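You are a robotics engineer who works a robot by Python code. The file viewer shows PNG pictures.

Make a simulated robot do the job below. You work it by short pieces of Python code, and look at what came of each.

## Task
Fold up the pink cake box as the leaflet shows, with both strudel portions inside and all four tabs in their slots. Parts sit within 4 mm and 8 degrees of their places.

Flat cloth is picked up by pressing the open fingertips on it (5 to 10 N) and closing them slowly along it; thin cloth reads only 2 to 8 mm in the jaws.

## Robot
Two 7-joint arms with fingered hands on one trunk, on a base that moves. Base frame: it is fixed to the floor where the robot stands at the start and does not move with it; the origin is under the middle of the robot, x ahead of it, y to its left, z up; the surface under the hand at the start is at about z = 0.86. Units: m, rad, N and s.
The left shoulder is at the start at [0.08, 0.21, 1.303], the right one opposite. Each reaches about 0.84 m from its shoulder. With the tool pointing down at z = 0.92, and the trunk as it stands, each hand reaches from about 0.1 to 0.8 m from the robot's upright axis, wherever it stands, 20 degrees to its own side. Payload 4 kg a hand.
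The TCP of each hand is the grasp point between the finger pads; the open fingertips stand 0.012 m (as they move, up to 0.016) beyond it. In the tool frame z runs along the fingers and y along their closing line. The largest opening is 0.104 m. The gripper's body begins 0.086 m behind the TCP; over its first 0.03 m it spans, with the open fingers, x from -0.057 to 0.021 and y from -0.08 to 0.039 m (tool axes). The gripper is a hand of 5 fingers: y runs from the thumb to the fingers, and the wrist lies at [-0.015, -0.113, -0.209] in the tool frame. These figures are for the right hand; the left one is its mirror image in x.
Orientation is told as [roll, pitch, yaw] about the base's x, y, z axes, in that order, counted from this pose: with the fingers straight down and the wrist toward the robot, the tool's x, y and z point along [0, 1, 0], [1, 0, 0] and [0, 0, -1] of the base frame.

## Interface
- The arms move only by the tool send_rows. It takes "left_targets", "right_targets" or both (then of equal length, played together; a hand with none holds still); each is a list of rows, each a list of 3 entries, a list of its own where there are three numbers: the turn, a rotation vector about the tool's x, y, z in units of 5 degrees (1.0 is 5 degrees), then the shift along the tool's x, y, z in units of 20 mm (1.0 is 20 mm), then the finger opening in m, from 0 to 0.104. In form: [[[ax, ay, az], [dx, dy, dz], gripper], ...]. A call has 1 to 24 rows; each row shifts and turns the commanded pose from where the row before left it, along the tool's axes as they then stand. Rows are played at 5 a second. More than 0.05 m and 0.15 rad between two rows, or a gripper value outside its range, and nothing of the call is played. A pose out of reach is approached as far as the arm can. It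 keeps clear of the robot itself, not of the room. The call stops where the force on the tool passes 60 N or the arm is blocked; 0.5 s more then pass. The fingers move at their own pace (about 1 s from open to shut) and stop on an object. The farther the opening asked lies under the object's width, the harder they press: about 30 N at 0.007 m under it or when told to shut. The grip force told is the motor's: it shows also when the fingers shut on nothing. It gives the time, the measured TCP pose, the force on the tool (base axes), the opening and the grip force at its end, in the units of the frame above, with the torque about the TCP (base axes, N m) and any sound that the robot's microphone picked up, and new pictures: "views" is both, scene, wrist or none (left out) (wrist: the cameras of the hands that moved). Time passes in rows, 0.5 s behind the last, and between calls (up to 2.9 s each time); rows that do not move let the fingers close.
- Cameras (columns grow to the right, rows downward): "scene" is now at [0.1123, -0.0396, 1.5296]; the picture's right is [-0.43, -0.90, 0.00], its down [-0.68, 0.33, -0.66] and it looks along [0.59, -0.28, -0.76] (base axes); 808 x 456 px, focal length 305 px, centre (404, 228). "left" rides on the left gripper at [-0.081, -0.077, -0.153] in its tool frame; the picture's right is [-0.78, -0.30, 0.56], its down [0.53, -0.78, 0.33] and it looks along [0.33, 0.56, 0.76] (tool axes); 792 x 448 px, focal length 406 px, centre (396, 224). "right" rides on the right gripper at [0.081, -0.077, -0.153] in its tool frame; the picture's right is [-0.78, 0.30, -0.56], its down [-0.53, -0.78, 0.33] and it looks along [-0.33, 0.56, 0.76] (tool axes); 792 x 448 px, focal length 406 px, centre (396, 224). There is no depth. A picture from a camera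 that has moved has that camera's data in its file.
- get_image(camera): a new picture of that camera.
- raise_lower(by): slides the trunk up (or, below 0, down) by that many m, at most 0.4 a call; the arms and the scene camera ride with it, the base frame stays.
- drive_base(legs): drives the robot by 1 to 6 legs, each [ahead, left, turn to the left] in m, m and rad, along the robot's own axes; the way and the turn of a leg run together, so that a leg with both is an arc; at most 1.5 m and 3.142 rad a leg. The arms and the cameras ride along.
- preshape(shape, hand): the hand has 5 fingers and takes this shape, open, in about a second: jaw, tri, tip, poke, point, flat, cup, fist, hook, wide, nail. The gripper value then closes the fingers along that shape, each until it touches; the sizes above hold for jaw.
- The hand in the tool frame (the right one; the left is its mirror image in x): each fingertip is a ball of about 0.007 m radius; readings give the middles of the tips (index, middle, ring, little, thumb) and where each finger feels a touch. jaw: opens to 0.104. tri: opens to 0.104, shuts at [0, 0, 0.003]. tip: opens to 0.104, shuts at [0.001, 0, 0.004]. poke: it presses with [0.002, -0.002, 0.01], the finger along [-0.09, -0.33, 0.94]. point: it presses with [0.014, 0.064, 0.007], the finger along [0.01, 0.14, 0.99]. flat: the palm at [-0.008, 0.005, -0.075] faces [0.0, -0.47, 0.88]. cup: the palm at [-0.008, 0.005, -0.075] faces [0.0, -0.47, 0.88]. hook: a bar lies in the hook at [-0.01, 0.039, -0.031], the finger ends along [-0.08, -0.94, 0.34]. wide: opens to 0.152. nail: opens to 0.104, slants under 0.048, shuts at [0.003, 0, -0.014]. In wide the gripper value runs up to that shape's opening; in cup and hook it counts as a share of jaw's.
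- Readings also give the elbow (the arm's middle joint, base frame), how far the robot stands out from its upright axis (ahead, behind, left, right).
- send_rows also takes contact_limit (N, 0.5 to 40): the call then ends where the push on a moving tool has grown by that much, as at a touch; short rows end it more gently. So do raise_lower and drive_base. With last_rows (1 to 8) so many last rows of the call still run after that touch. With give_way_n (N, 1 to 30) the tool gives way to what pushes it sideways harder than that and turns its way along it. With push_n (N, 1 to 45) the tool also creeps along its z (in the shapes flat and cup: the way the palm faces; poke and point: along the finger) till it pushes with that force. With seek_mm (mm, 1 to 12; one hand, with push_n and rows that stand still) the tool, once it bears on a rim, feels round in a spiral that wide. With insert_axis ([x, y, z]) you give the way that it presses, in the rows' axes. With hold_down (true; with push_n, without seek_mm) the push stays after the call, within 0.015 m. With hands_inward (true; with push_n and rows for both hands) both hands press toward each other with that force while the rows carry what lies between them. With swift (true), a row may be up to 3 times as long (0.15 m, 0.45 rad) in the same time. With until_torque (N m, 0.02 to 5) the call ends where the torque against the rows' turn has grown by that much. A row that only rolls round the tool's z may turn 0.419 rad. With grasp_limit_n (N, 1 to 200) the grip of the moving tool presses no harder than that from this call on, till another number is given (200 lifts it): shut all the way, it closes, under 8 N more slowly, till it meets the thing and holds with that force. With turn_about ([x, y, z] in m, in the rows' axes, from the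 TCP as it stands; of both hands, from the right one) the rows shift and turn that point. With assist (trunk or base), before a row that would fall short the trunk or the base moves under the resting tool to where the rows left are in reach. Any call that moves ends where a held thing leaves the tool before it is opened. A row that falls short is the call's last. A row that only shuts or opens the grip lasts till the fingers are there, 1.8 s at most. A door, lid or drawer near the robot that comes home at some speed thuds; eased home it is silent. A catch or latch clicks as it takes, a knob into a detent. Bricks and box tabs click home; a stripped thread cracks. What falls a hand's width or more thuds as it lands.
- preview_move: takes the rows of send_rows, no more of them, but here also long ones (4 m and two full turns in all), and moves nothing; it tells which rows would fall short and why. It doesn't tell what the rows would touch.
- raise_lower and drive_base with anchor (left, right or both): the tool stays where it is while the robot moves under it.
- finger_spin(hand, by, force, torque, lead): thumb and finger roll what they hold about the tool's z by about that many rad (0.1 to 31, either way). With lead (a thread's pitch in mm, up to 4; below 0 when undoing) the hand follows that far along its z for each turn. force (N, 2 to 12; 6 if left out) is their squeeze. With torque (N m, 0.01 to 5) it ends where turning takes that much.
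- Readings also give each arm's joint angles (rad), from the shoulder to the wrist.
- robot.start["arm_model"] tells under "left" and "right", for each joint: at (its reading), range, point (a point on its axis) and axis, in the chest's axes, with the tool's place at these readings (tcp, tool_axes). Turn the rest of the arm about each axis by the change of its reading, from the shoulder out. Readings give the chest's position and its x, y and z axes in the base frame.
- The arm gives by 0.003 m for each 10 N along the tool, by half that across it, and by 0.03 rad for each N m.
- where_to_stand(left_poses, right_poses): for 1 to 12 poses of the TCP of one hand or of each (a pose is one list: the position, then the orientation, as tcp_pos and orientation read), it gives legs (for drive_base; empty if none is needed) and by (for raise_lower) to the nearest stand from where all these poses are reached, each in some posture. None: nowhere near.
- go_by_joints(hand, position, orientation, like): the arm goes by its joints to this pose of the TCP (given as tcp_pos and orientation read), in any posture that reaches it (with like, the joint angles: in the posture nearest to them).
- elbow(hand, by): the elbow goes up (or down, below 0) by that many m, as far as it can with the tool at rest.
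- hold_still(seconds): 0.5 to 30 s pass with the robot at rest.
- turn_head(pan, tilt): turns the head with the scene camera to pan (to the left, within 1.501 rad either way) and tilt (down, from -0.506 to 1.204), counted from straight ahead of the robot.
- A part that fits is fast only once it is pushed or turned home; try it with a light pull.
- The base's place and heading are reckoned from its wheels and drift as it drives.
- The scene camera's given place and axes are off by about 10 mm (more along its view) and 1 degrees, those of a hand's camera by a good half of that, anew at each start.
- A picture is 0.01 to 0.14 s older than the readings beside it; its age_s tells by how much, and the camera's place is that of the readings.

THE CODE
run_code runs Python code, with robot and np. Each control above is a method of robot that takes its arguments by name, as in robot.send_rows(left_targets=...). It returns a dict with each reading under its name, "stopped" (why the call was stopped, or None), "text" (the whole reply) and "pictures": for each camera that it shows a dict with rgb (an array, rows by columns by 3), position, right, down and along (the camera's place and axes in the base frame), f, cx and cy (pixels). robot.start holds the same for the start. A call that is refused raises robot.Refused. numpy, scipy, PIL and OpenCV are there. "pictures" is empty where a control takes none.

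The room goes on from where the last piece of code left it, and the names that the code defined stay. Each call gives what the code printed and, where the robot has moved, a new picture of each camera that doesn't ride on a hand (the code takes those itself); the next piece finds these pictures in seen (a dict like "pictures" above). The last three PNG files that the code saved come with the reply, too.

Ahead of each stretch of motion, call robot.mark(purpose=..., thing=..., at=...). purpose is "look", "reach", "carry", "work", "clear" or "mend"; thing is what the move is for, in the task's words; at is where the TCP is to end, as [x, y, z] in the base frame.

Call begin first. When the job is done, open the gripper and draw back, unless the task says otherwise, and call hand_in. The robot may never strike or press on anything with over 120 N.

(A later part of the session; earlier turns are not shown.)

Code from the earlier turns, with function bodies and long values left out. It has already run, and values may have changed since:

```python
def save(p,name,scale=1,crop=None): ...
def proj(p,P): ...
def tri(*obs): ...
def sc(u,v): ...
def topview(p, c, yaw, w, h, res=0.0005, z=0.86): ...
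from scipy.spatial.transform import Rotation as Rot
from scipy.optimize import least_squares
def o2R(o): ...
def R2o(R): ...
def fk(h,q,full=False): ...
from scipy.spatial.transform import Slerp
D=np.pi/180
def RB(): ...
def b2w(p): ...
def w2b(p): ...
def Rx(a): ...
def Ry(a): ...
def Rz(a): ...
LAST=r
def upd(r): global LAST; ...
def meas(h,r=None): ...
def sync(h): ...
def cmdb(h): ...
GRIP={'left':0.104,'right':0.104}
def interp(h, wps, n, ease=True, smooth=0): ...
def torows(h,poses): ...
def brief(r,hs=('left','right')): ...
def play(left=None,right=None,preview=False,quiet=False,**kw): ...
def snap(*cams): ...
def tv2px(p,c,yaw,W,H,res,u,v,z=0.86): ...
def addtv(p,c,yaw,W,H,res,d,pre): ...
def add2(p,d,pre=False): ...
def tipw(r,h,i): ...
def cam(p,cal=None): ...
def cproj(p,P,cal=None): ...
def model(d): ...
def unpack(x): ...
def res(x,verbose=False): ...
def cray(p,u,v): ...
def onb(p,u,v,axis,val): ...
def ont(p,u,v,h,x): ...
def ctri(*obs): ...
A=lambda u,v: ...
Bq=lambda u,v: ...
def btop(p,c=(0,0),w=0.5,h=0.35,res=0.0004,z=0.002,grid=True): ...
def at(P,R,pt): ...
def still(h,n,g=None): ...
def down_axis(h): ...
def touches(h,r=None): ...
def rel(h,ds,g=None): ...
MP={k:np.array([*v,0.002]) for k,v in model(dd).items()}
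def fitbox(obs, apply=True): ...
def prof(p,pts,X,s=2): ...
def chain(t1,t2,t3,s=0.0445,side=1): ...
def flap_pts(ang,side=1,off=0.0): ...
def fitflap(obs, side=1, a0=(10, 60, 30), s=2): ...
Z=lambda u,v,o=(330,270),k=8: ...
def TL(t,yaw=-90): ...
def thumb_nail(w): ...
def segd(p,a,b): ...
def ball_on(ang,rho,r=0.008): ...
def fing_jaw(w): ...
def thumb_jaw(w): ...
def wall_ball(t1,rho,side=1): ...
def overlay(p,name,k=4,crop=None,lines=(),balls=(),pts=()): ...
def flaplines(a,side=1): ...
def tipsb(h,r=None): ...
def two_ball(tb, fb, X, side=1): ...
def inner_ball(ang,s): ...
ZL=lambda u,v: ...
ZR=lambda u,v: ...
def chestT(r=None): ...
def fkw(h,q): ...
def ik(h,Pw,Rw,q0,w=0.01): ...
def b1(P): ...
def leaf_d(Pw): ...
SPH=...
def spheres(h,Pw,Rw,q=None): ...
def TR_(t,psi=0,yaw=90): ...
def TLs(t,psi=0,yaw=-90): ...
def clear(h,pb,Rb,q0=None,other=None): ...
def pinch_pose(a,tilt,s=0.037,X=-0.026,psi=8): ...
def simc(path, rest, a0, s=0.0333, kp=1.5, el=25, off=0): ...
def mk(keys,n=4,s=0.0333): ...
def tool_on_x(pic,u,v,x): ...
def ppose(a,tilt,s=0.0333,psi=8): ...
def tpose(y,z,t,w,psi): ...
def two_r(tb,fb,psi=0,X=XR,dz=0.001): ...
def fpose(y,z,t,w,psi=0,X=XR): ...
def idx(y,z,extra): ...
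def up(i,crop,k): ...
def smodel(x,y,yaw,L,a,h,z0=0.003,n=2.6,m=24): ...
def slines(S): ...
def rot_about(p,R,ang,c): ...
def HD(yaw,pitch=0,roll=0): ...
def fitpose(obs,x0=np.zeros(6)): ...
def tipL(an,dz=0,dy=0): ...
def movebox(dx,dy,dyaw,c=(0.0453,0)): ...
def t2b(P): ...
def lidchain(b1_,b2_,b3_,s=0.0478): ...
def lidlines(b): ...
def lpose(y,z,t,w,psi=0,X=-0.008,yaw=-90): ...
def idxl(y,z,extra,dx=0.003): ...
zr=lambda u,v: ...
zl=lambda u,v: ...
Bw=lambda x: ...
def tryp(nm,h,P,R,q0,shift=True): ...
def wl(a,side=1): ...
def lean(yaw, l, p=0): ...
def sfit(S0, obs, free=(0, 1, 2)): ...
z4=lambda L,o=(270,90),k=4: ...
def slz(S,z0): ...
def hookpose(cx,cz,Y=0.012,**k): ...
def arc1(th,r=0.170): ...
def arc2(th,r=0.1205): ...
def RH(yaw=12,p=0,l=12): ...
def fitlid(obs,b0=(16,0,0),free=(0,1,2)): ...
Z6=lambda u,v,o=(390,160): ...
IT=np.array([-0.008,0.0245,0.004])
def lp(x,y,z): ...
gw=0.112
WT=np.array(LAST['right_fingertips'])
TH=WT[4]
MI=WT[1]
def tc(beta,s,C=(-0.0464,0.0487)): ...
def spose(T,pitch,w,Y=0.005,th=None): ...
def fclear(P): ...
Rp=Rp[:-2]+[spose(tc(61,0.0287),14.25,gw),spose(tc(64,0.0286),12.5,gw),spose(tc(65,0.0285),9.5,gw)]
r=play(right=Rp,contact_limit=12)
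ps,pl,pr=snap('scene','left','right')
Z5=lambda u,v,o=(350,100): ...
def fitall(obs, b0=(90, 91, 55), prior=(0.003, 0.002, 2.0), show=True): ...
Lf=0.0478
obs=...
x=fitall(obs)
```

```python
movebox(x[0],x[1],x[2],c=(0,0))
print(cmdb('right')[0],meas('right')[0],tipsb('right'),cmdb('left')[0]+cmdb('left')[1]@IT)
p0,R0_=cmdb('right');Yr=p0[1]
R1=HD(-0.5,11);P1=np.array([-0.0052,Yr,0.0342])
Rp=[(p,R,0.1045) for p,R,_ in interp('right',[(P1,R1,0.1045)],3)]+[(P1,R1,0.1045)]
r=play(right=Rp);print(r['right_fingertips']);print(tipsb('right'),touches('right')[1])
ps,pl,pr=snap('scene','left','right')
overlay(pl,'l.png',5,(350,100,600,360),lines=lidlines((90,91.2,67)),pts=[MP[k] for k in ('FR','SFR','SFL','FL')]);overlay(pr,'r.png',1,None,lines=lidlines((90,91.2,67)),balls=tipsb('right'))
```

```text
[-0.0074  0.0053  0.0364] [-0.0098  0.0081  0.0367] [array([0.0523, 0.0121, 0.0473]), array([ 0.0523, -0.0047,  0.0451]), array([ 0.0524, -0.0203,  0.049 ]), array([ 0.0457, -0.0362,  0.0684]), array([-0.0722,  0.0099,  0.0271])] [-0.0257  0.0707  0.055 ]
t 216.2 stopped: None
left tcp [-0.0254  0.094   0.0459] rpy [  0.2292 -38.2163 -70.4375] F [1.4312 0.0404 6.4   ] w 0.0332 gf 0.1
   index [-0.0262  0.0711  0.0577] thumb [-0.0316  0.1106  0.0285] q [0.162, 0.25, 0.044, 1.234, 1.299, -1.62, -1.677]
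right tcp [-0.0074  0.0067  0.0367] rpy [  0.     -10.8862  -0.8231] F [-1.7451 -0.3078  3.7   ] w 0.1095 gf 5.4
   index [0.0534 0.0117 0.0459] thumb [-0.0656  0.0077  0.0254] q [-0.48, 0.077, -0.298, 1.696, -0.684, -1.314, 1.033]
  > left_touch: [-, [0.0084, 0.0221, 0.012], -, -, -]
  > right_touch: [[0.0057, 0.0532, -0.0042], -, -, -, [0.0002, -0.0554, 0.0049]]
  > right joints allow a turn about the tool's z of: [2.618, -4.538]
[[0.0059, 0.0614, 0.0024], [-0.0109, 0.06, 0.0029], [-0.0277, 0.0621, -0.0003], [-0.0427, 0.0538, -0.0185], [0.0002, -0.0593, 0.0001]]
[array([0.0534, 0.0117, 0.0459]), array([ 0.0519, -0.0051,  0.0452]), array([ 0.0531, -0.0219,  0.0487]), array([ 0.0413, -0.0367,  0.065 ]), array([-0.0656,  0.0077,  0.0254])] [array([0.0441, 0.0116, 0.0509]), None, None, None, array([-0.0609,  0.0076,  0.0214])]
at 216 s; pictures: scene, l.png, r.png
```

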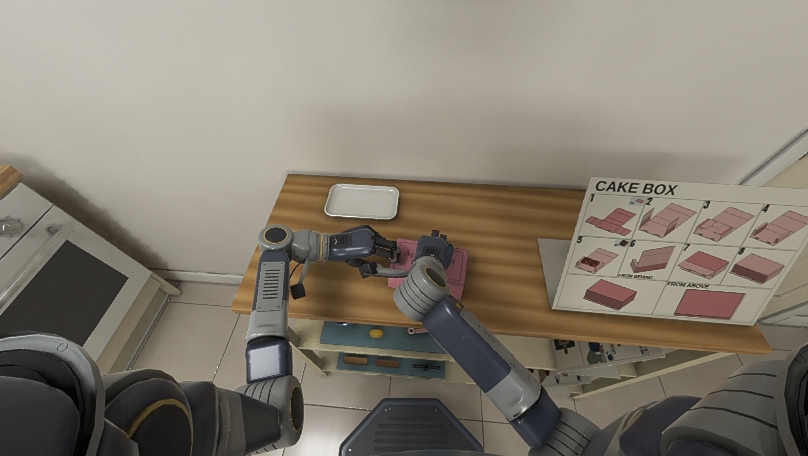

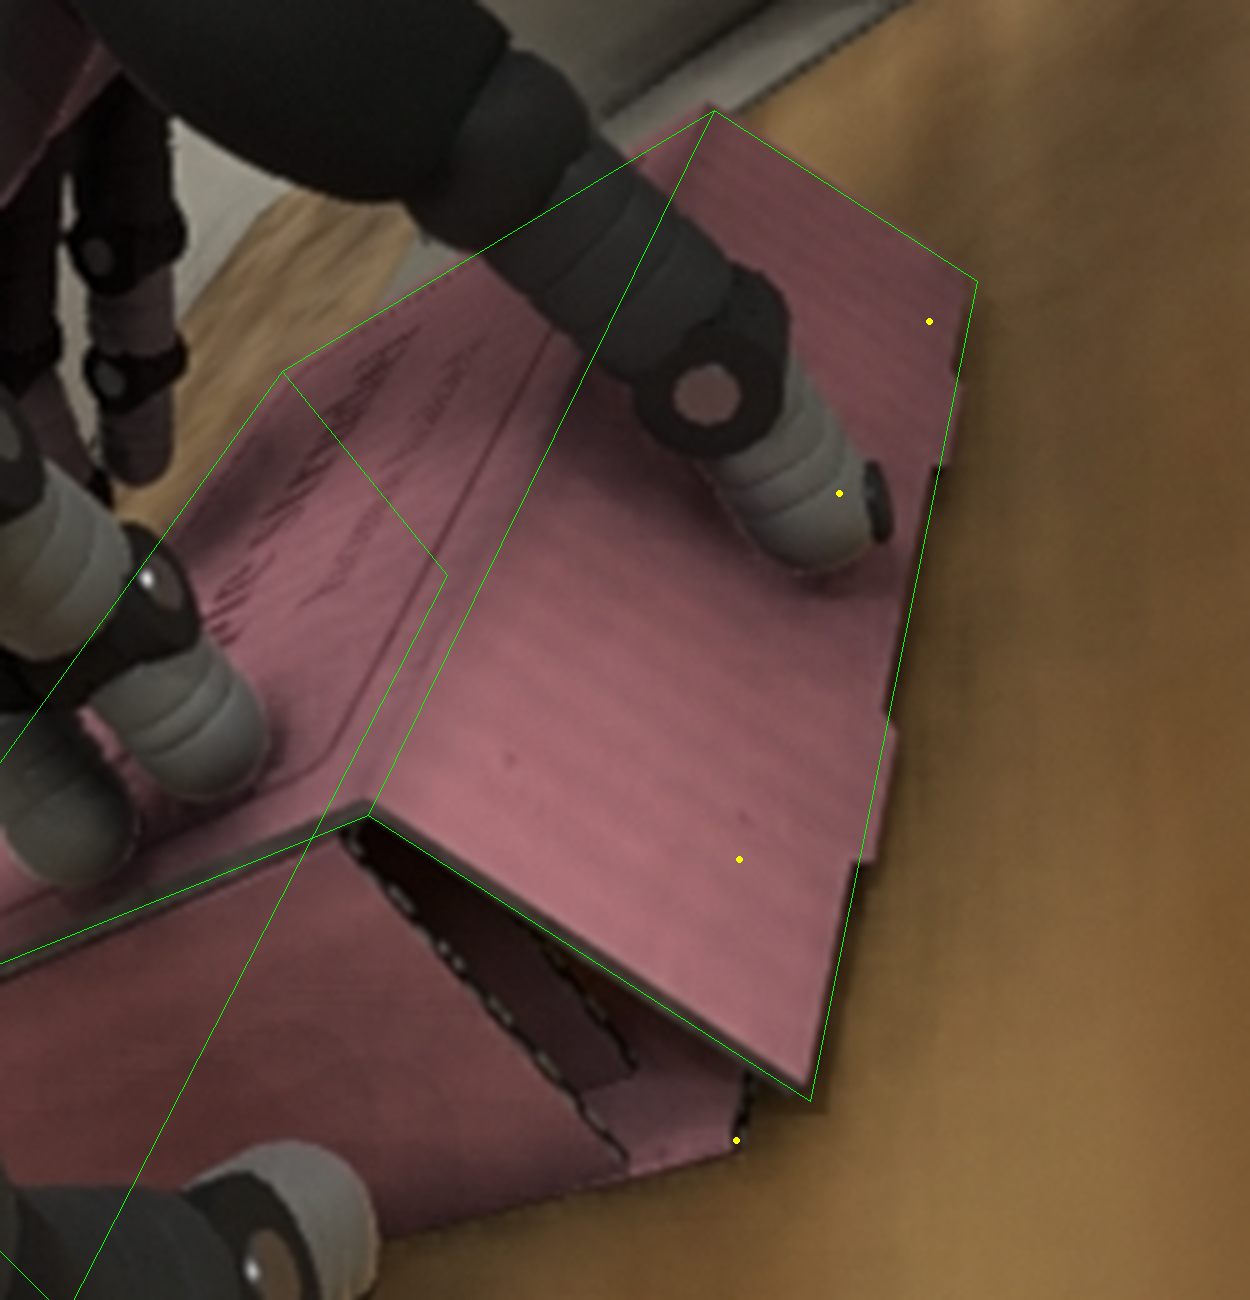

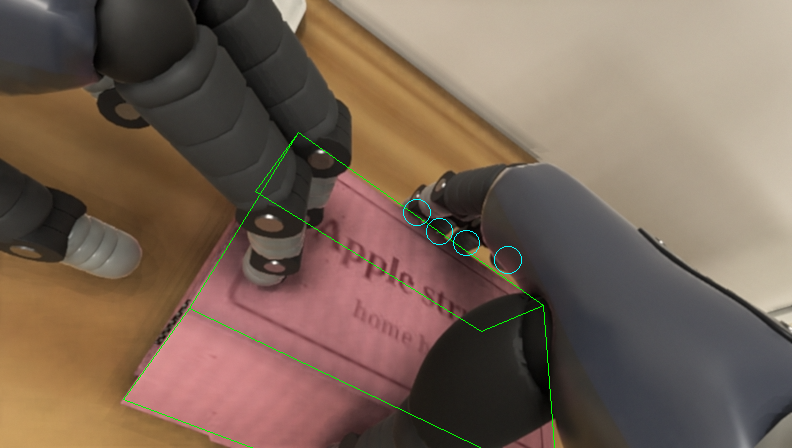

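```python
pL,RL=cmdb('left')
Lp=rel('left',[[0,0,0.004],[0,0,0.003],[0,0,0.002],[0,0,0],[0,0,0]])
R2=HD(-0.5,9.2);P2=np.array([-0.0035,Yr,0.039])
I_=interp('right',[(P2,R2,0.0985)],3,ease=False)
Rp=still('right',1)+[(p,R,0.0985) for p,R,_ in I_]+[(P2,R2,0.0985)]
r=play(left=Lp,right=Rp);print(r['right_fingertips']);print(tipsb('right'),touches('right')[1])
ps,pl,pr=snap('scene','left','right')
overlay(pl,'l.png',5,(350,100,600,360),lines=lidlines((90,87,80)),pts=[MP[k] for k in ('FR','SFR','SFL','FL')]);overlay(pr,'r.png',1,None,lines=lidlines((90,87,80)),balls=tipsb('right'))
```

```text
t 217.9 stopped: None
left tcp [-0.0263  0.0926  0.0522] rpy [ -0.1146 -37.9298 -70.3229] F [-0.0438  0.3132  0.    ] w 0.0331 gf 0.0
   index [-0.0271  0.0697  0.0639] thumb [-0.0326  0.1093  0.0349] q [0.159, 0.246, 0.042, 1.267, 1.293, -1.625, -1.646]
right tcp [-0.0037  0.0067  0.0394] rpy [-0.1146 -9.11   -0.5366] F [1.1632 0.1307 1.6   ] w 0.0971 gf 4.7
   index [0.0545 0.0117 0.0455] thumb [-0.0606  0.0074  0.0286] q [-0.469, 0.098, -0.286, 1.705, -0.639, -1.335, 0.988]
  > right_touch: [[0.0058, 0.052, -0.0033], [-0.0117, 0.0518, 0.003], -, -, [-0.0006, -0.0528, 0.0048]]
  > left joints allow a turn about the tool's z of: [1.92, -3.316]
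  > right joints allow a turn about the tool's z of: [2.618, -4.363]
[[0.0056, 0.0584, 0.0032], [-0.0115, 0.0588, 0.0046], [-0.027, 0.0615, -0.0016], [-0.0422, 0.0526, -0.0168], [0.0002, -0.0579, 0.0017]]
[array([0.0545, 0.0117, 0.0455]), array([ 0.055 , -0.0054,  0.0442]), array([ 0.0565, -0.0209,  0.0508]), array([ 0.0451, -0.0359,  0.0644]), array([-0.0606,  0.0074,  0.0286])] [array([0.0472, 0.012 , 0.0509]), array([ 0.0478, -0.0055,  0.0447]), None, None, array([-0.0551,  0.0066,  0.0263])]
at 218 s; pictures: scene, l.png, r.png
```

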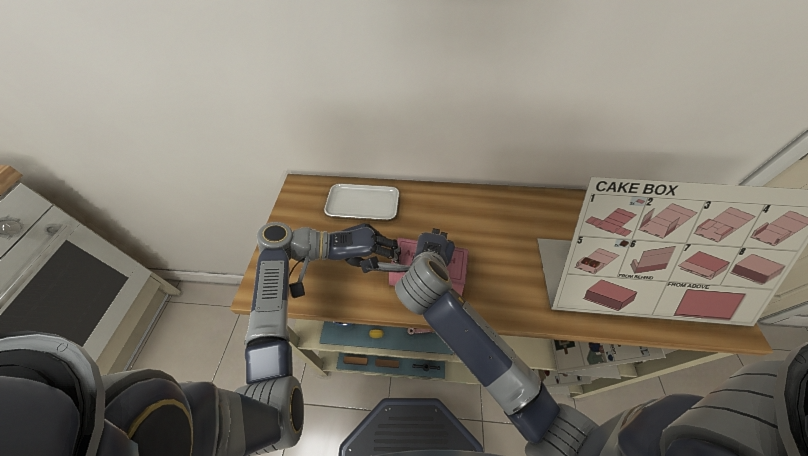

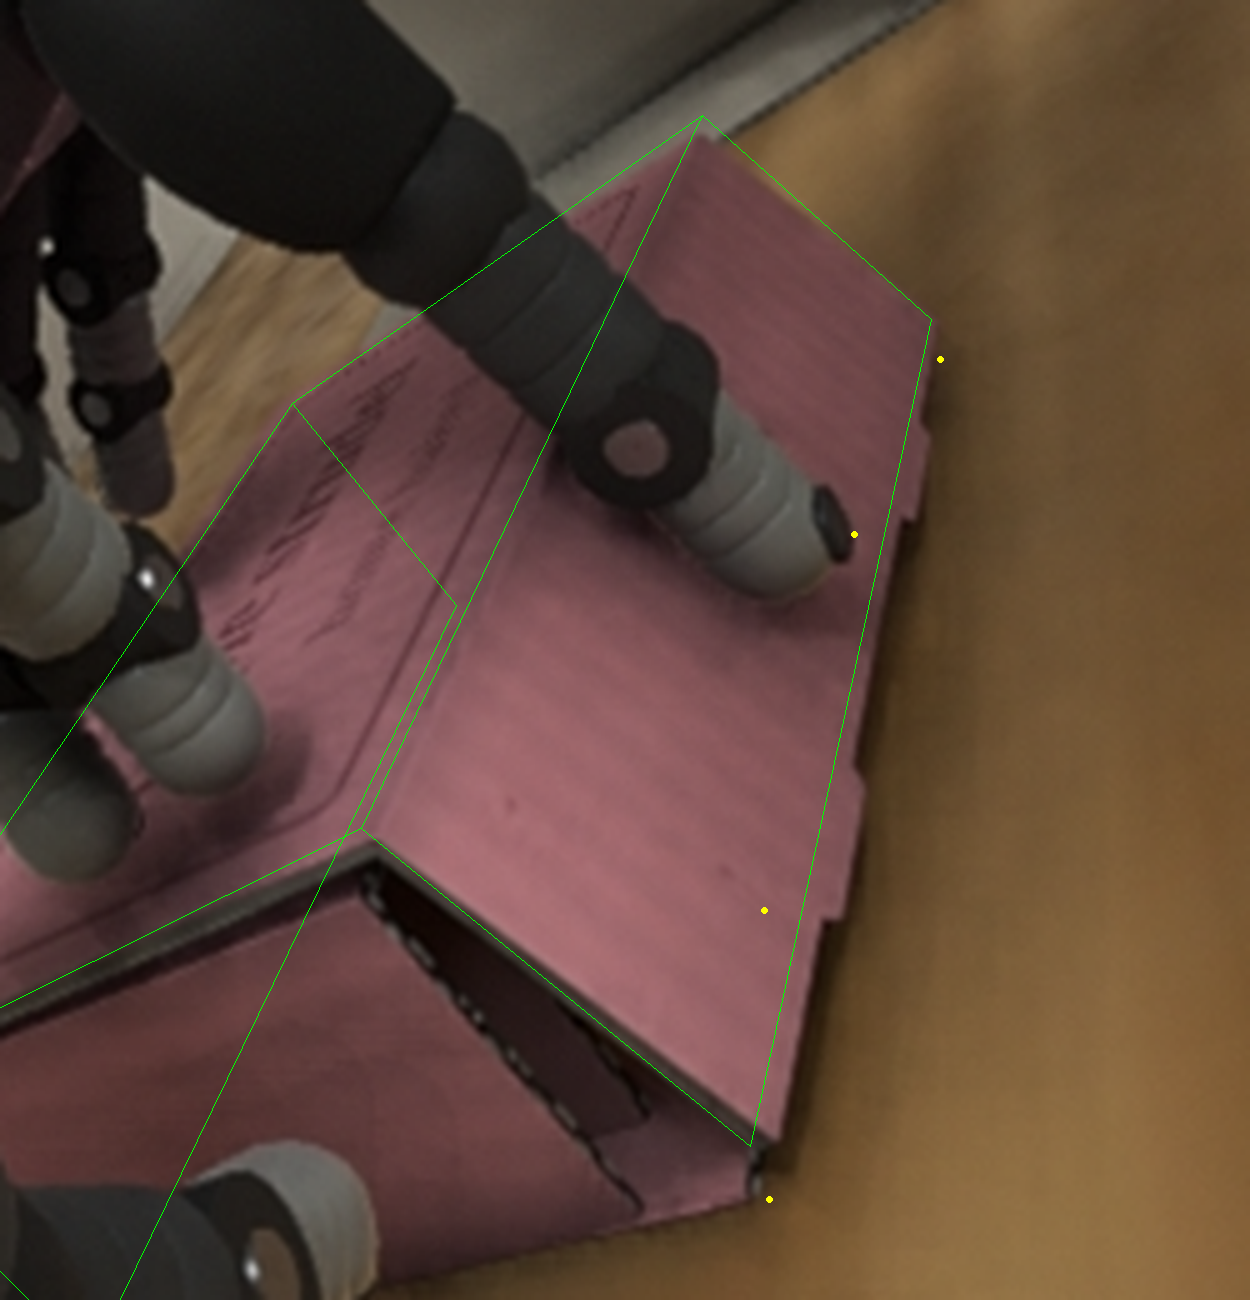

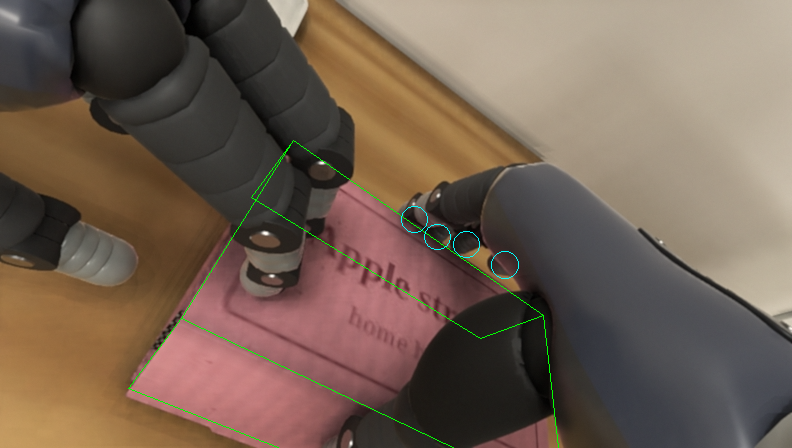

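```python
obs=[(pl,'FL',*Z5(753,1192)),(pl,'LRF',*Z5(642,1212)),(pl,(-0.0432,0.0844,0.0455),*Z5(366,885)),(pl,(2,0.0841,Lf),*Z5(376,855)),(pl,(3,0.0841,Lf),*Z5(770,1143)),(pl,(3,-0.0841,Lf),*Z5(934,326)),(pl,(2,-0.0841,Lf),*Z5(700,136)),(pr,(3,0.0841,Lf),256,793)]
x=fitall(obs,b0=(90,89,76));print('tab tip',lidchain(*x[3:6],s=0.0498)[3])
save(pl,'l.png',10,(470,230,550,360))
```

```text
box [ 0.0022 -0.0004] 0.5 angles [90.3 89.6 74.2] +- [0.6 0.7 0.7] offs {'left': [0.0, 0.0004, 0.0023], 'right': [-0.0, -0.0004, 0.0]}
 res [-2.3 -2.5  0.6 -1.4  2.3  3.7 -1.4 -1.9  1.1  2.2  0.6  0.3 -0.6 -0.1
 -0.1 -0. ]
 chain [[0.0453, 0.001], [0.045, 0.0505], [-0.0467, 0.0506], [-0.0597, 0.0046]]
tab tip [-0.0603  0.0027]
at 218 s; pictures: l.png
```

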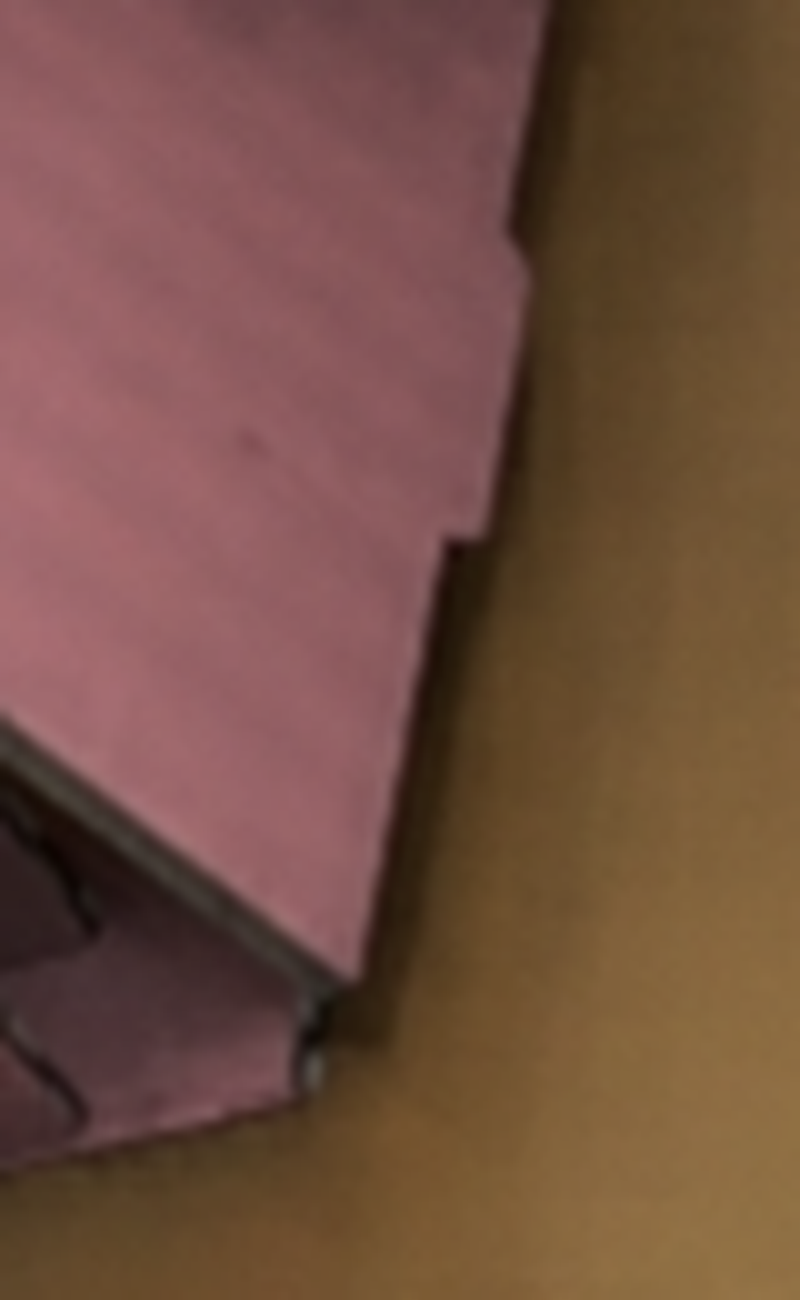

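```python
movebox(x[0],x[1],x[2],c=(0,0))
p0,R0_=cmdb('right');print(p0,R2o(R0_)/D)
Yr=p0[1];w0=GRIP['right']
Rp=[(p0+[0,0,0.0011],HD(-1,8.2),w0),(p0+[0.0005,0,0.0022],HD(-1,7.2),w0),(p0+[0.0025,0,0.0024],HD(-1,7.1),0.093),(p0+[0.0045,0,0.0024],HD(-1,7.1),0.089),(p0+[0.0052,0,0.0024],HD(-1,7.1),0.089)]
r=play(right=Rp);print(r['right_fingertips']);print(tipsb('right'),touches('right')[1])
ps,pl,pr=snap('scene','left','right')
overlay(pl,'l.png',5,(350,100,600,360),lines=lidlines((90,87,92)),pts=[MP[k] for k in ('FR','SFR','SFL','FL')]);overlay(pr,'r.png',1,None,lines=lidlines((90,87,92)),balls=tipsb('right'))
```

```text
[-0.0056  0.0058  0.039 ] [-0.     -9.2    -1.0351]
t 219.5 stopped: None
left tcp [-0.0279  0.0934  0.0522] rpy [ -0.1146 -37.9298 -70.858 ] F [ 0.3081 -0.4063 -0.4   ] w 0.0331 gf 0.1
   index [-0.0289  0.0705  0.0639] thumb [-0.034   0.1102  0.0349] q [0.159, 0.248, 0.042, 1.264, 1.293, -1.625, -1.648]
right tcp [-0.0015  0.0091  0.0439] rpy [ 0.0573 -7.1047 -0.8426] F [-1.0688  0.371   4.    ] w 0.0977 gf 11.5
   index [0.0552 0.0142 0.0482] thumb [-0.0575  0.0115  0.0343] q [-0.454, 0.126, -0.272, 1.705, -0.586, -1.356, 0.942]
  > right_touch: [[0.0058, 0.0492, -0.0013], [-0.0104, 0.0506, 0.0029], [-0.0263, 0.0511, -0.0012], -, [0.0021, -0.0428, -0.0177]]
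  > right joints allow a turn about the tool's z of: [2.618, -4.363]
[[0.0059, 0.0567, 0.0027], [-0.0114, 0.0556, 0.0037], [-0.0273, 0.0564, -0.0004], [-0.0433, 0.0503, -0.0162], [0.0015, -0.0568, 0.0026]]
[array([0.0552, 0.0142, 0.0482]), array([ 0.054 , -0.0031,  0.0471]), array([ 0.054 , -0.019 ,  0.0512]), array([ 0.0458, -0.0349,  0.0662]), array([-0.0575,  0.0115,  0.0343])] [array([0.0473, 0.0142, 0.0513]), array([ 0.0489, -0.002 ,  0.0473]), array([ 0.0487, -0.0179,  0.0514]), None, array([-0.0461,  0.0119,  0.0562])]
at 220 s; pictures: scene, l.png, r.png
```

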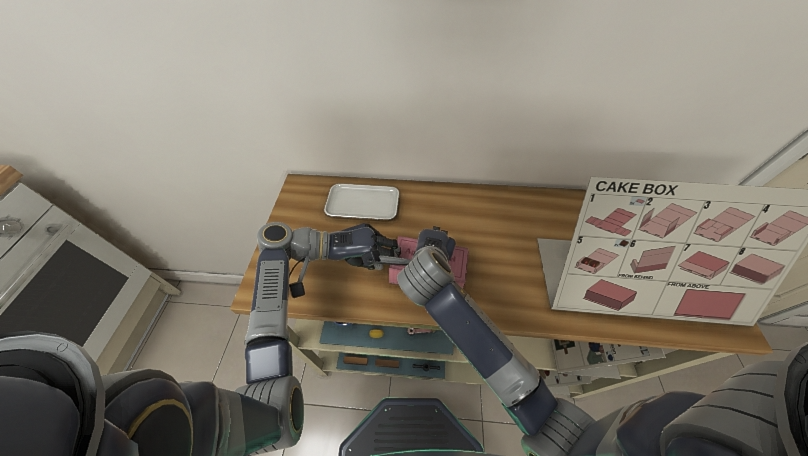

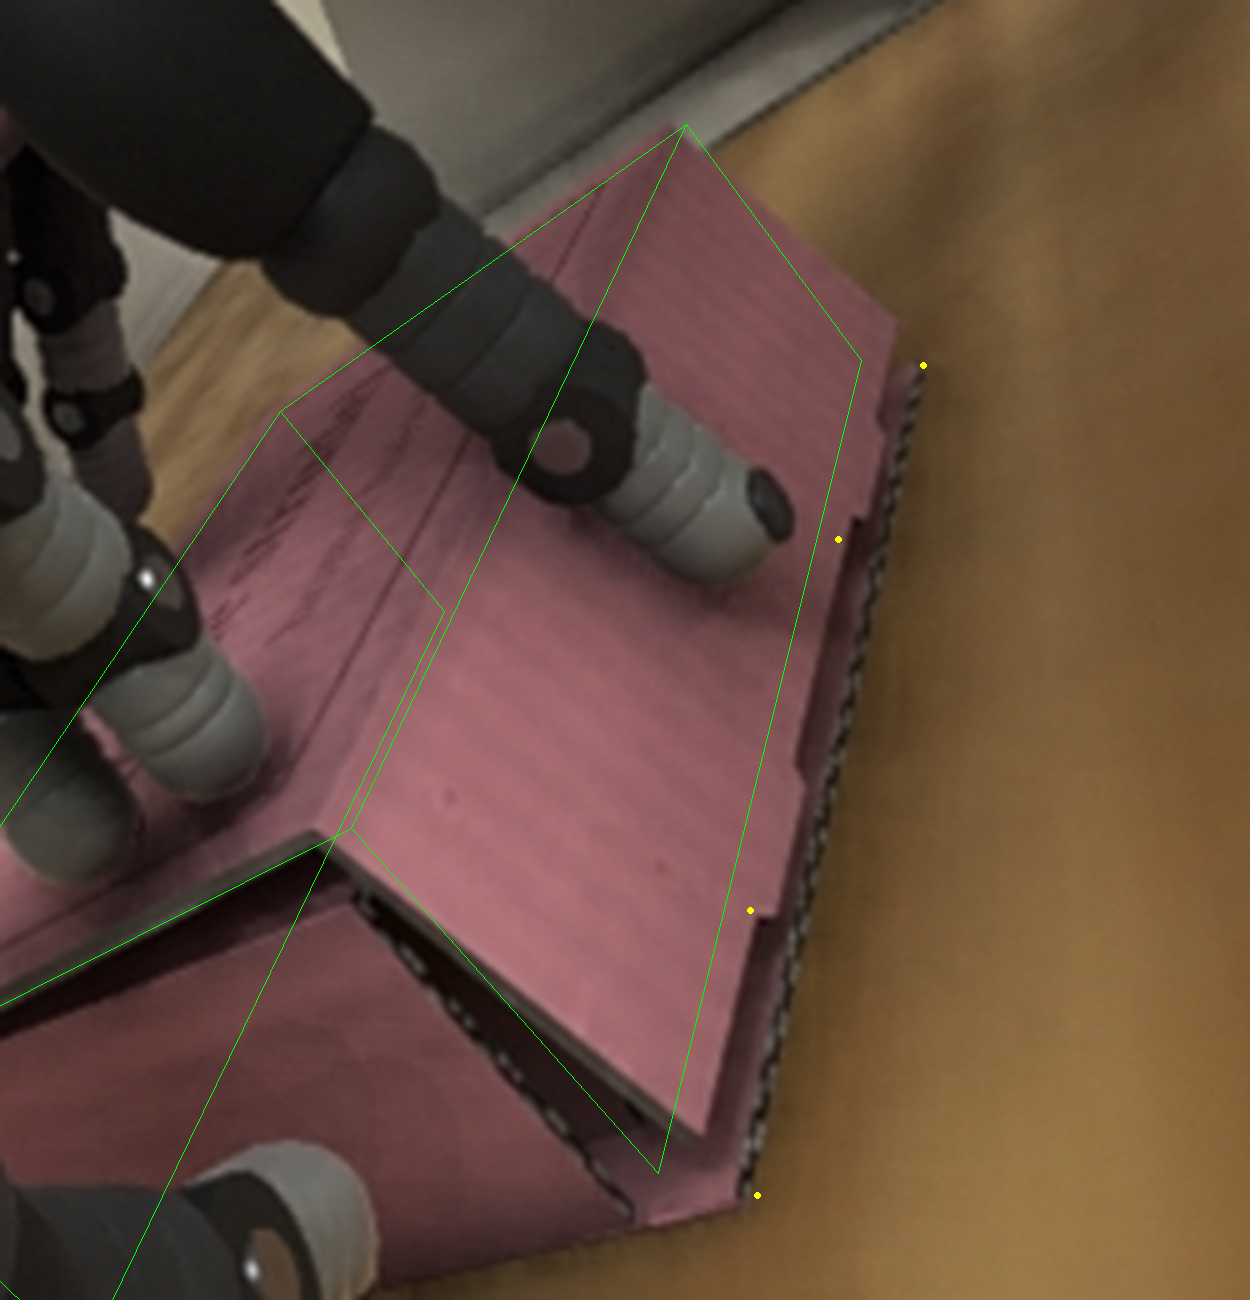

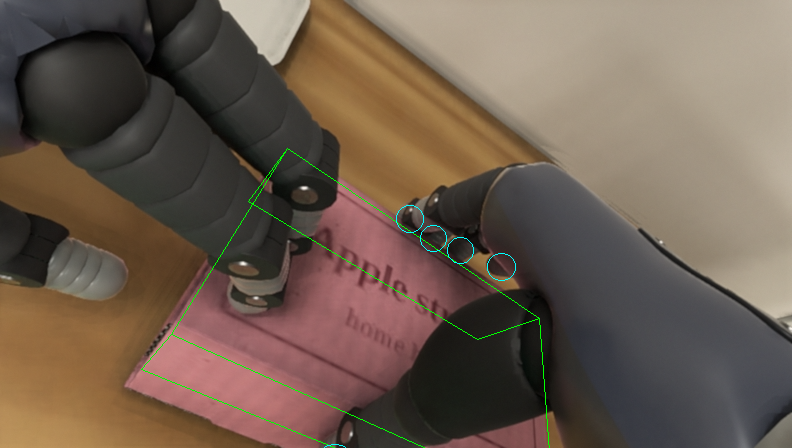

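```python
obs=[(pl,'FL',*Z5(742,1198)),(pl,'FR',*Z5(920,372)),(pl,'LRF',*Z5(634,1215)),(pl,(-0.0432,0.0844,0.0468),*Z5(356,897)),(pl,(2,0.0841,Lf),*Z5(318,840)),(pl,(3,0.0841,Lf),*Z5(695,1138)),(pl,(3,-0.0841,Lf),*Z5(893,323)),(pl,(2,-0.0841,Lf),*Z5(672,127)),(pr,(3,0.0841,Lf),250,773)]
x=fitall(obs,b0=(90,87,82));print('tab tip',lidchain(*x[3:6],s=0.0498)[3])
pm,Rm=meas('right')
for nm,uv,yy in [('tip',(715,530),0.0115),('ip',(562,447),0.0115+0.008),('mcp',(340,225),0.0115+0.004),('mcp2',(340,225),0.0115-0.004)]:
    P=onb(pl,*(np.array(Z5(*uv))/2),1,yy);print(nm,P.round(4),(Rm.T@(P-pm)).round(4))
save(pl,'l.png',6,(380,110,560,360));save(pr,'r.png',2)
```

```text
box [0.0009 0.0003] -0.5 angles [87.9 88.9 80.1] +- [0.6 0.7 0.7] offs {'left': [0.0005, -0.0009, 0.0007], 'right': [-0.0005, 0.0009, -0.0001]}
 res [-1.8 -1.  -0.7 -2.   0.7  0.4  1.5  2.  -0.9 -1.9  0.9  1.3  0.9  1.1
 -0.7  0.   0.2  0. ]
 chain [[0.0453, 0.001], [0.0471, 0.0505], [-0.0444, 0.0556], [-0.0553, 0.0091]]
tab tip [-0.0558  0.0071]
tip [-0.0569  0.0115  0.0343] [ 0.0016 -0.0562  0.0026]
ip [-0.052   0.0195  0.0553] [ 0.0096 -0.0489 -0.0176]
mcp [-0.0448  0.0155  0.0899] [ 0.0058 -0.0374 -0.051 ]
mcp2 [-0.0403  0.0075  0.0885] [-0.0021 -0.0329 -0.049 ]
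at 220 s; pictures: l.png, r.png
```

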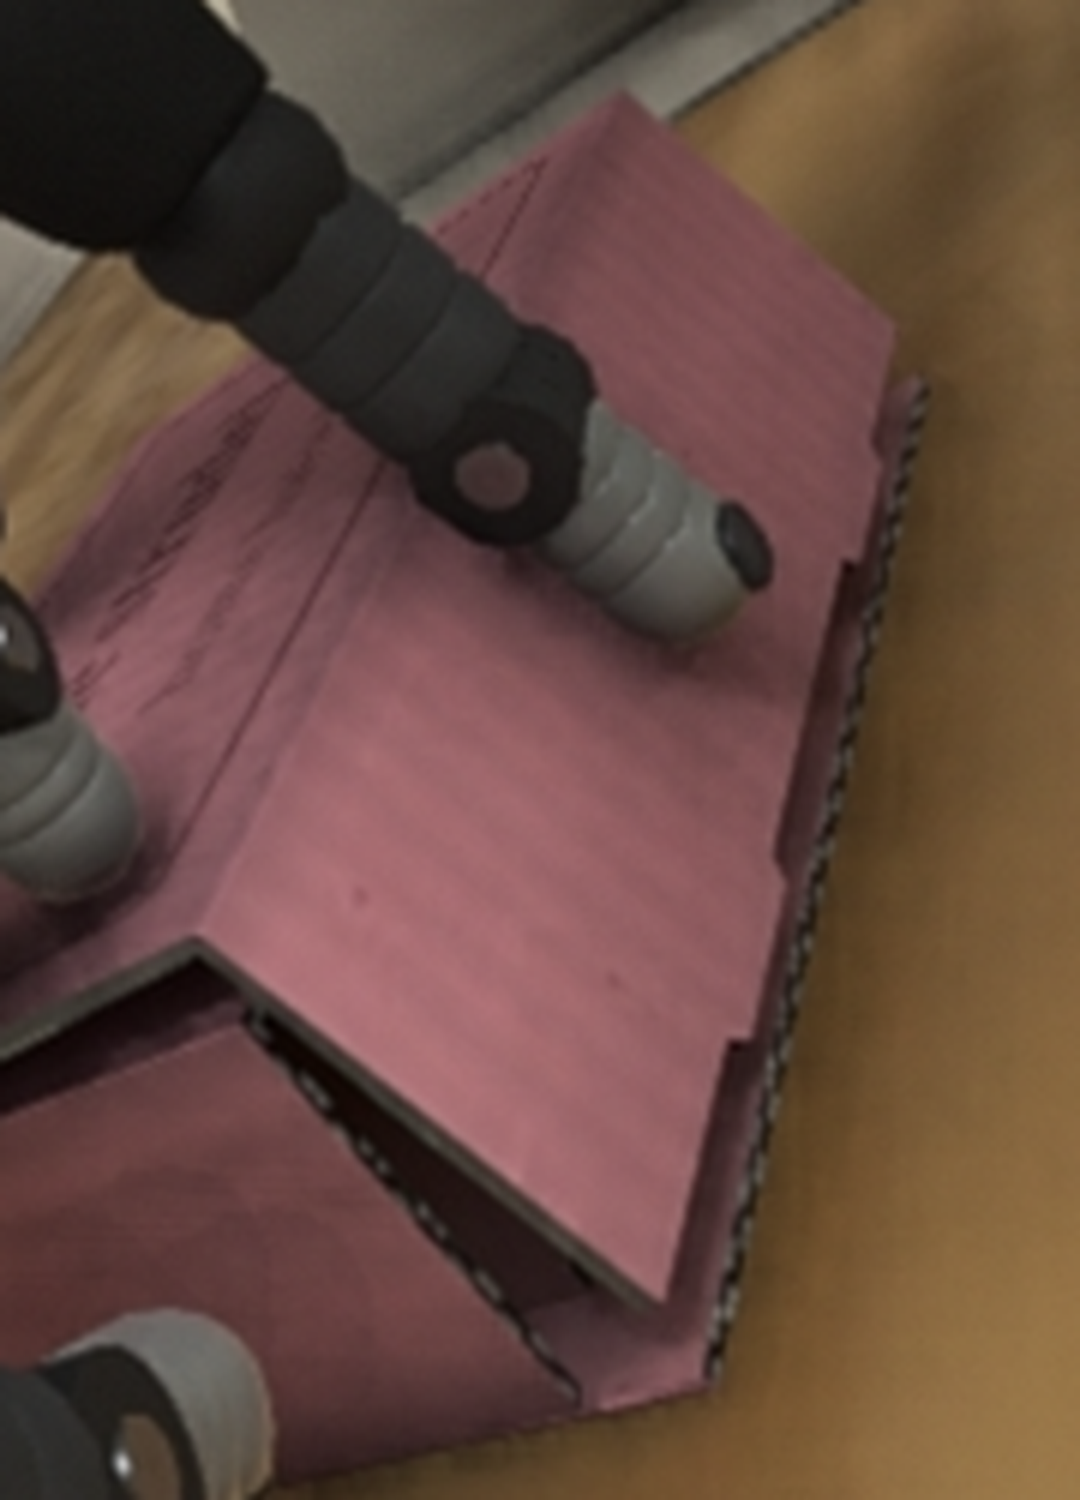

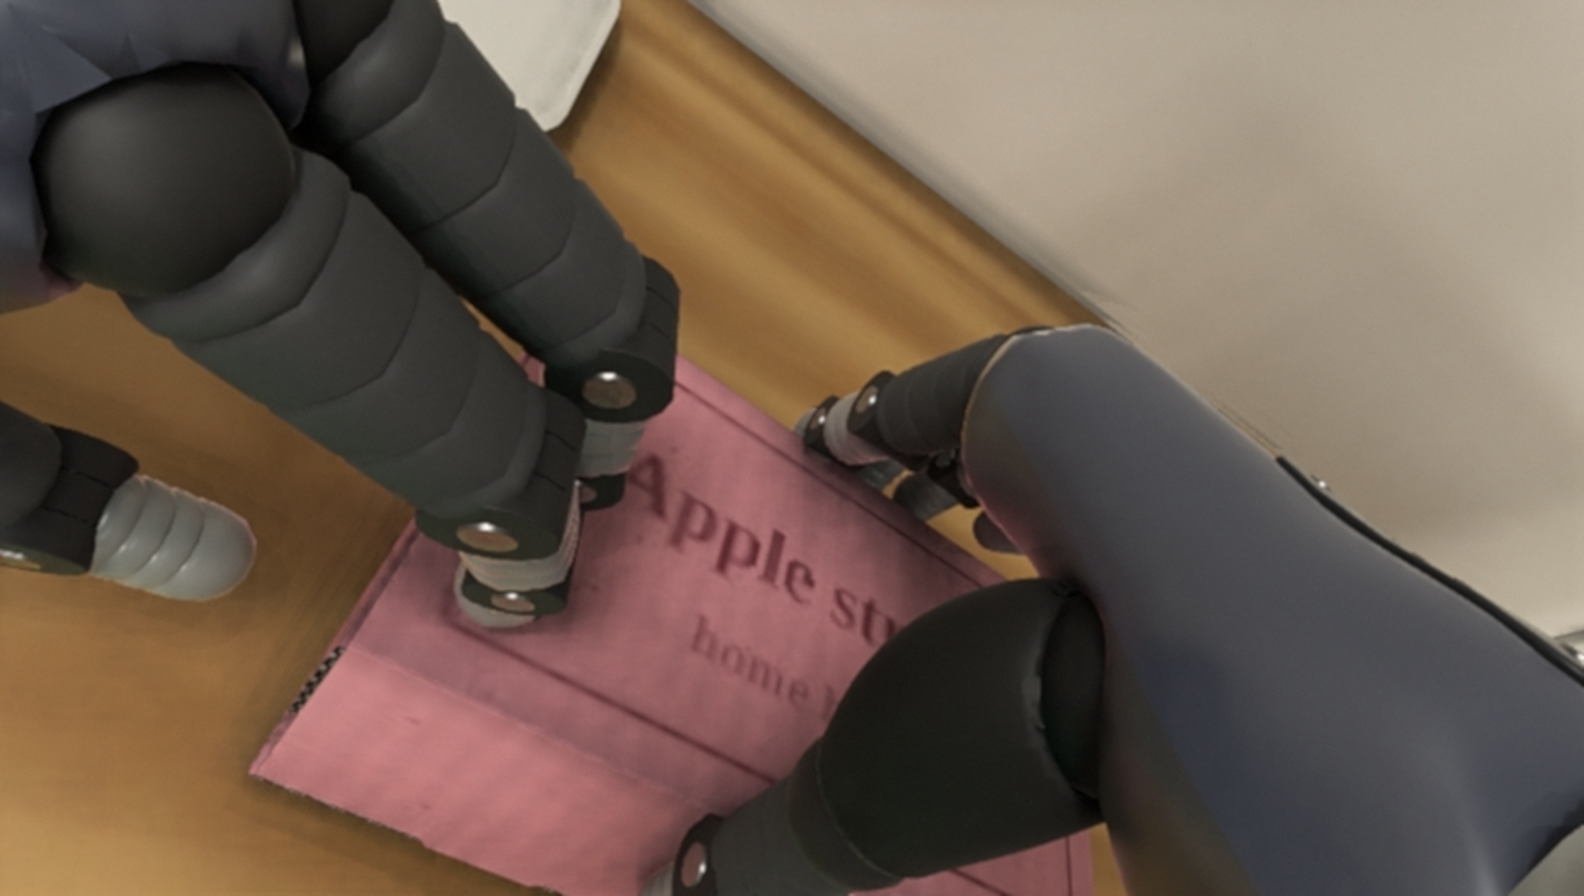

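```python
movebox(x[0],x[1],x[2],c=(0,0))
pL,RL=cmdb('left');RF=HD(-68,35)@Ry(12);MT=np.array([0.009,0.007,0.004])
PF=at([-0.066,0.062,0.028],RF,MT)
sl=Slerp([0,1],Rot.from_matrix([RL,RF]))
Lp=interp('left',[(pL+[-0.014,0.003,0.013],sl(0.2).as_matrix(),0.016),(pL+[-0.048,-0.004,0.010],sl(0.6).as_matrix(),0.0),(PF+[-0.003,0.004,0.012],RF,0.0),(PF,RF,0.0)],9,smooth=1)
q=None
for a in Lp:
    c=clear('left',a[0],a[1],q);q=c[0]
    print('mid',(a[0]+a[1]@[0.009,0.007+a[2]/2,0.004]).round(3),'thumb',(a[0]+a[1]@thumb_jaw(a[2])).round(3),round(a[2],3),c[1:4],q)
print(SPH)
play(left=Lp,preview=True)
```

```text
mid [-0.02   0.081  0.067] thumb [-0.039  0.109  0.043] 0.027 (np.float64(0.0), 'hands', np.float64(0.023)) [ 0.16  0.22  0.05  1.31  1.29 -1.62 -1.64]
mid [-0.029  0.085  0.069] thumb [-0.046  0.106  0.05 ] 0.017 (np.float64(0.0), 'hands', np.float64(0.014)) [ 0.16  0.18  0.05  1.38  1.29 -1.62 -1.63]
mid [-0.04   0.086  0.069] thumb [-0.056  0.103  0.054] 0.011 (np.float64(0.0), 'hands', np.float64(0.005)) [ 0.17  0.13  0.06  1.45  1.28 -1.6  -1.63]
mid [-0.053  0.086  0.066] thumb [-0.067  0.098  0.054] 0.005 (np.float64(0.0), 'hands', np.float64(-0.002)) [ 0.17  0.06  0.06  1.52  1.28 -1.57 -1.65]
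mid [-0.063  0.084  0.06 ] thumb [-0.075  0.091  0.052] 0.0 (np.float64(0.0), 'hands', np.float64(-0.004)) [ 0.17 -0.    0.06  1.57  1.28 -1.53 -1.68]
mid [-0.067  0.077  0.053] thumb [-0.079  0.084  0.044] 0.0 (np.float64(0.0), 'hands', np.float64(0.0)) [ 0.16 -0.06  0.04  1.6   1.28 -1.47 -1.71]
mid [-0.068  0.07   0.044] thumb [-0.08   0.077  0.035] 0.0 (np.float64(0.0), 'hands', np.float64(0.008)) [ 0.15 -0.1   0.02  1.6   1.28 -1.4  -1.75]
mid [-0.068  0.065  0.036] thumb [-0.08   0.072  0.027] 0.0 (np.float64(0.0), 'hands', np.float64(0.011)) [ 0.14 -0.11  0.01  1.59  1.28 -1.36 -1.78]
mid [-0.066  0.062  0.028] thumb [-0.079  0.069  0.019] 0.0 (np.float64(0.0), 'hands', np.float64(0.009)) [ 0.14 -0.11  0.    1.56  1.29 -1.34 -1.8 ]
[([0, -0.055, -0.025], 0.012), ([0, -0.05, -0.055], 0.016), ([0, -0.045, -0.09], 0.028), ([-0.04, 0.0, -0.09], 0.025), ([0, 0.02, -0.09], 0.022), ([-0.045, 0.035, -0.04], 0.014), ([0, 0.055, -0.04], 0.012), ([-0.015, -0.035, -0.125], 0.04), ([-0.015, -0.07, -0.153], 0.042), ([-0.015, -0.113, -0.209], 0.065), ([0.081, -0.077, -0.153], 0.033)]
every row is in reach
left fingertips at the last pose, as now bent (base frame): [[0.465, -0.238, 0.895], [0.482, -0.238, 0.899], [0.49, -0.176, 0.931], [0.5, -0.171, 0.938], [0.476, -0.197, 0.87]]
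at 220 s; pictures: scene
```

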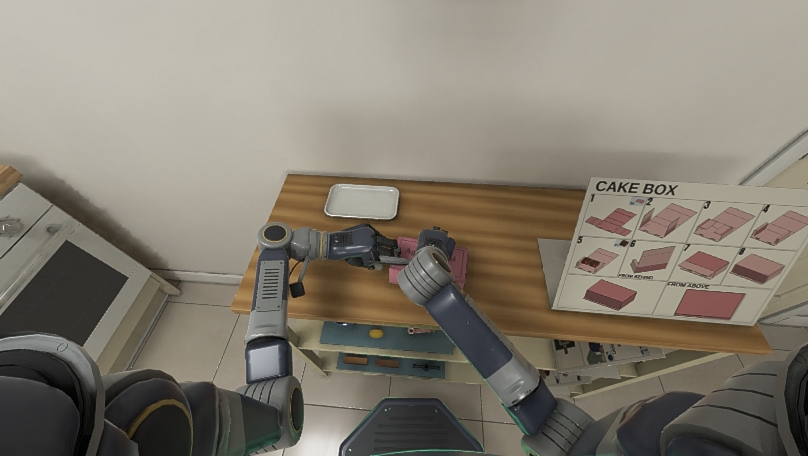

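```python
Lp=interp('left',[(pL+[-0.008,0.02,0.004],sl(0.15).as_matrix(),0.026),([-0.058,0.116,0.044],sl(0.6).as_matrix(),0.0),([-0.083,0.097,0.032],RF,0.0),(PF+[-0.002,0.008,0.001],RF,0.0),(PF,RF,0.0)],9,smooth=1)
So=spheres('right',np.array(LAST['right_tcp_pos']),o2R(LAST['right_orientation']),np.array(LAST['right_joint angles']))
q=None
for a in Lp:
    c=clear('left',a[0],a[1],q);q=c[0]
    S=spheres('left',b2w(a[0]),RB()@a[1],q)
    d=sorted((round(np.linalg.norm(u-v)-ru-rv,3),i,j) for i,(u,ru) in enumerate(S) for j,(v,rv) in enumerate(So))
    print('mid',(a[0]+a[1]@[0.009,0.007+a[2]/2,0.004]).round(3),'idx',(a[0]+a[1]@[-0.008,0.007+a[2]/2,0.004]).round(3),'thumb',(a[0]+a[1]@thumb_jaw(a[2])).round(3),round(a[2],3),[(float(u),i,j) for u,i,j in d[:3]])
play(left=Lp,preview=True)
```

```text
mid [-0.017  0.088  0.065] idx [-0.033  0.082  0.064] thumb [-0.038  0.119  0.038] 0.031 [(0.031, 4, 10), (0.043, 6, 2), (0.051, 6, 4)]
mid [-0.023  0.098  0.063] idx [-0.039  0.092  0.063] thumb [-0.043  0.125  0.04 ] 0.026 [(0.031, 4, 10), (0.048, 6, 2), (0.048, 6, 10)]
mid [-0.033  0.105  0.057] idx [-0.048  0.099  0.056] thumb [-0.049  0.124  0.04 ] 0.015 [(0.029, 4, 10), (0.045, 6, 10), (0.048, 6, 2)]
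mid [-0.044  0.109  0.048] idx [-0.06   0.102  0.046] thumb [-0.058  0.119  0.038] 0.003 [(0.026, 4, 10), (0.043, 6, 10), (0.046, 6, 2)]
mid [-0.056  0.105  0.041] idx [-0.071  0.097  0.039] thumb [-0.069  0.112  0.033] 0.0 [(0.023, 4, 10), (0.041, 6, 2), (0.044, 6, 10)]
mid [-0.066  0.096  0.036] idx [-0.08   0.088  0.034] thumb [-0.078  0.103  0.027] 0.0 [(0.022, 4, 10), (0.034, 6, 2), (0.04, 6, 1)]
mid [-0.069  0.084  0.032] idx [-0.084  0.076  0.029] thumb [-0.082  0.091  0.023] 0.0 [(0.022, 4, 10), (0.027, 6, 2), (0.03, 6, 1)]
mid [-0.068  0.072  0.03 ] idx [-0.083  0.064  0.027] thumb [-0.081  0.079  0.021] 0.0 [(0.018, 6, 1), (0.019, 6, 2), (0.022, 4, 10)]
mid [-0.066  0.062  0.028] idx [-0.081  0.054  0.025] thumb [-0.079  0.069  0.019] 0.0 [(0.009, 6, 1), (0.013, 6, 2), (0.021, 6, 0)]
every row is in reach
left fingertips at the last pose, as now bent (base frame): [[0.465, -0.238, 0.895], [0.482, -0.238, 0.899], [0.49, -0.176, 0.931], [0.5, -0.172, 0.937], [0.476, -0.197, 0.869]]
at 220 s; pictures: scene
```

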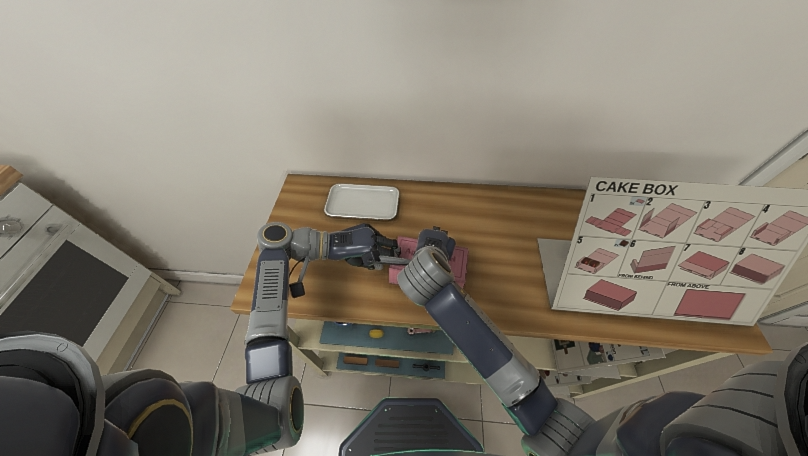

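```python
PF=at([-0.065,0.065,0.028],RF,MT)
Lp=interp('left',[(pL+[-0.008,0.02,0.004],sl(0.15).as_matrix(),0.026),([-0.058,0.118,0.044],sl(0.6).as_matrix(),0.0),([-0.083,0.099,0.032],RF,0.0),(PF+[-0.003,0.008,0.001],RF,0.0),(PF,RF,0.0)],9,smooth=1)
robot.mark(purpose='reach',thing='front flap of the cake box',at=b2w(PF).tolist())
r=play(left=Lp);print(r['left_fingertips']);print(tipsb('left'),tipsb('right'))
ps,pl,pr=snap('scene','left','right')
bb=(87.9,88.9,80.1)
overlay(pl,'l.png',3,(230,20,620,420),lines=lidlines(bb),pts=[MP[k] for k in ('FR','SFR','SFL','FL')]);overlay(pr,'r.png',2,None,lines=lidlines(bb),balls=tipsb('left'))
```

```text
t 222.7 stopped: None
left tcp [-0.0769  0.0676  0.0256] rpy [ 11.9175 -35.065  -68.0234] F [0.1792 0.0887 0.2   ] w 0.0 gf 11.9
   index [-0.0821  0.0597  0.0216] thumb [-0.0768  0.0698  0.0222] q [0.15, -0.106, 0.007, 1.566, 1.288, -1.361, -1.803]
right tcp [-0.0017  0.008   0.0441] rpy [-0.     -7.3912 -0.6436] F [ 1.1172 -0.2279  4.2   ] w 0.0976 gf 12.0
   index [0.0539 0.013  0.0471] thumb [-0.0571  0.0086  0.0338] q [-0.456, 0.127, -0.272, 1.702, -0.59, -1.358, 0.946]
  > right_touch: [[0.0058, 0.049, 0.0001], [-0.0106, 0.0492, 0.0034], [-0.0276, 0.0496, 0.0003], -, [0.0012, -0.0434, -0.0167]]
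  > left joints allow a turn about the tool's z of: [2.094, -1.222]
[[-0.009, 0.0021, 0.0046], [0.0083, 0.0018, 0.0032], [0.0253, -0.0075, -0.0631], [0.0361, -0.0068, -0.0678], [0.0005, -0.0036, 0.0018]]
[array([-0.0821,  0.0597,  0.0216]), array([-0.0679,  0.0688,  0.0255]), array([-0.0827,  0.1134,  0.0761]), array([-0.075 ,  0.1201,  0.0821]), array([-0.0768,  0.0698,  0.0222])] [array([0.0539, 0.013 , 0.0471]), array([ 0.0526, -0.003 ,  0.046 ]), array([ 0.0527, -0.0195,  0.0499]), array([ 0.0456, -0.0358,  0.0666]), array([-0.0571,  0.0086,  0.0338])]
at 223 s; pictures: scene, l.png, r.png
```

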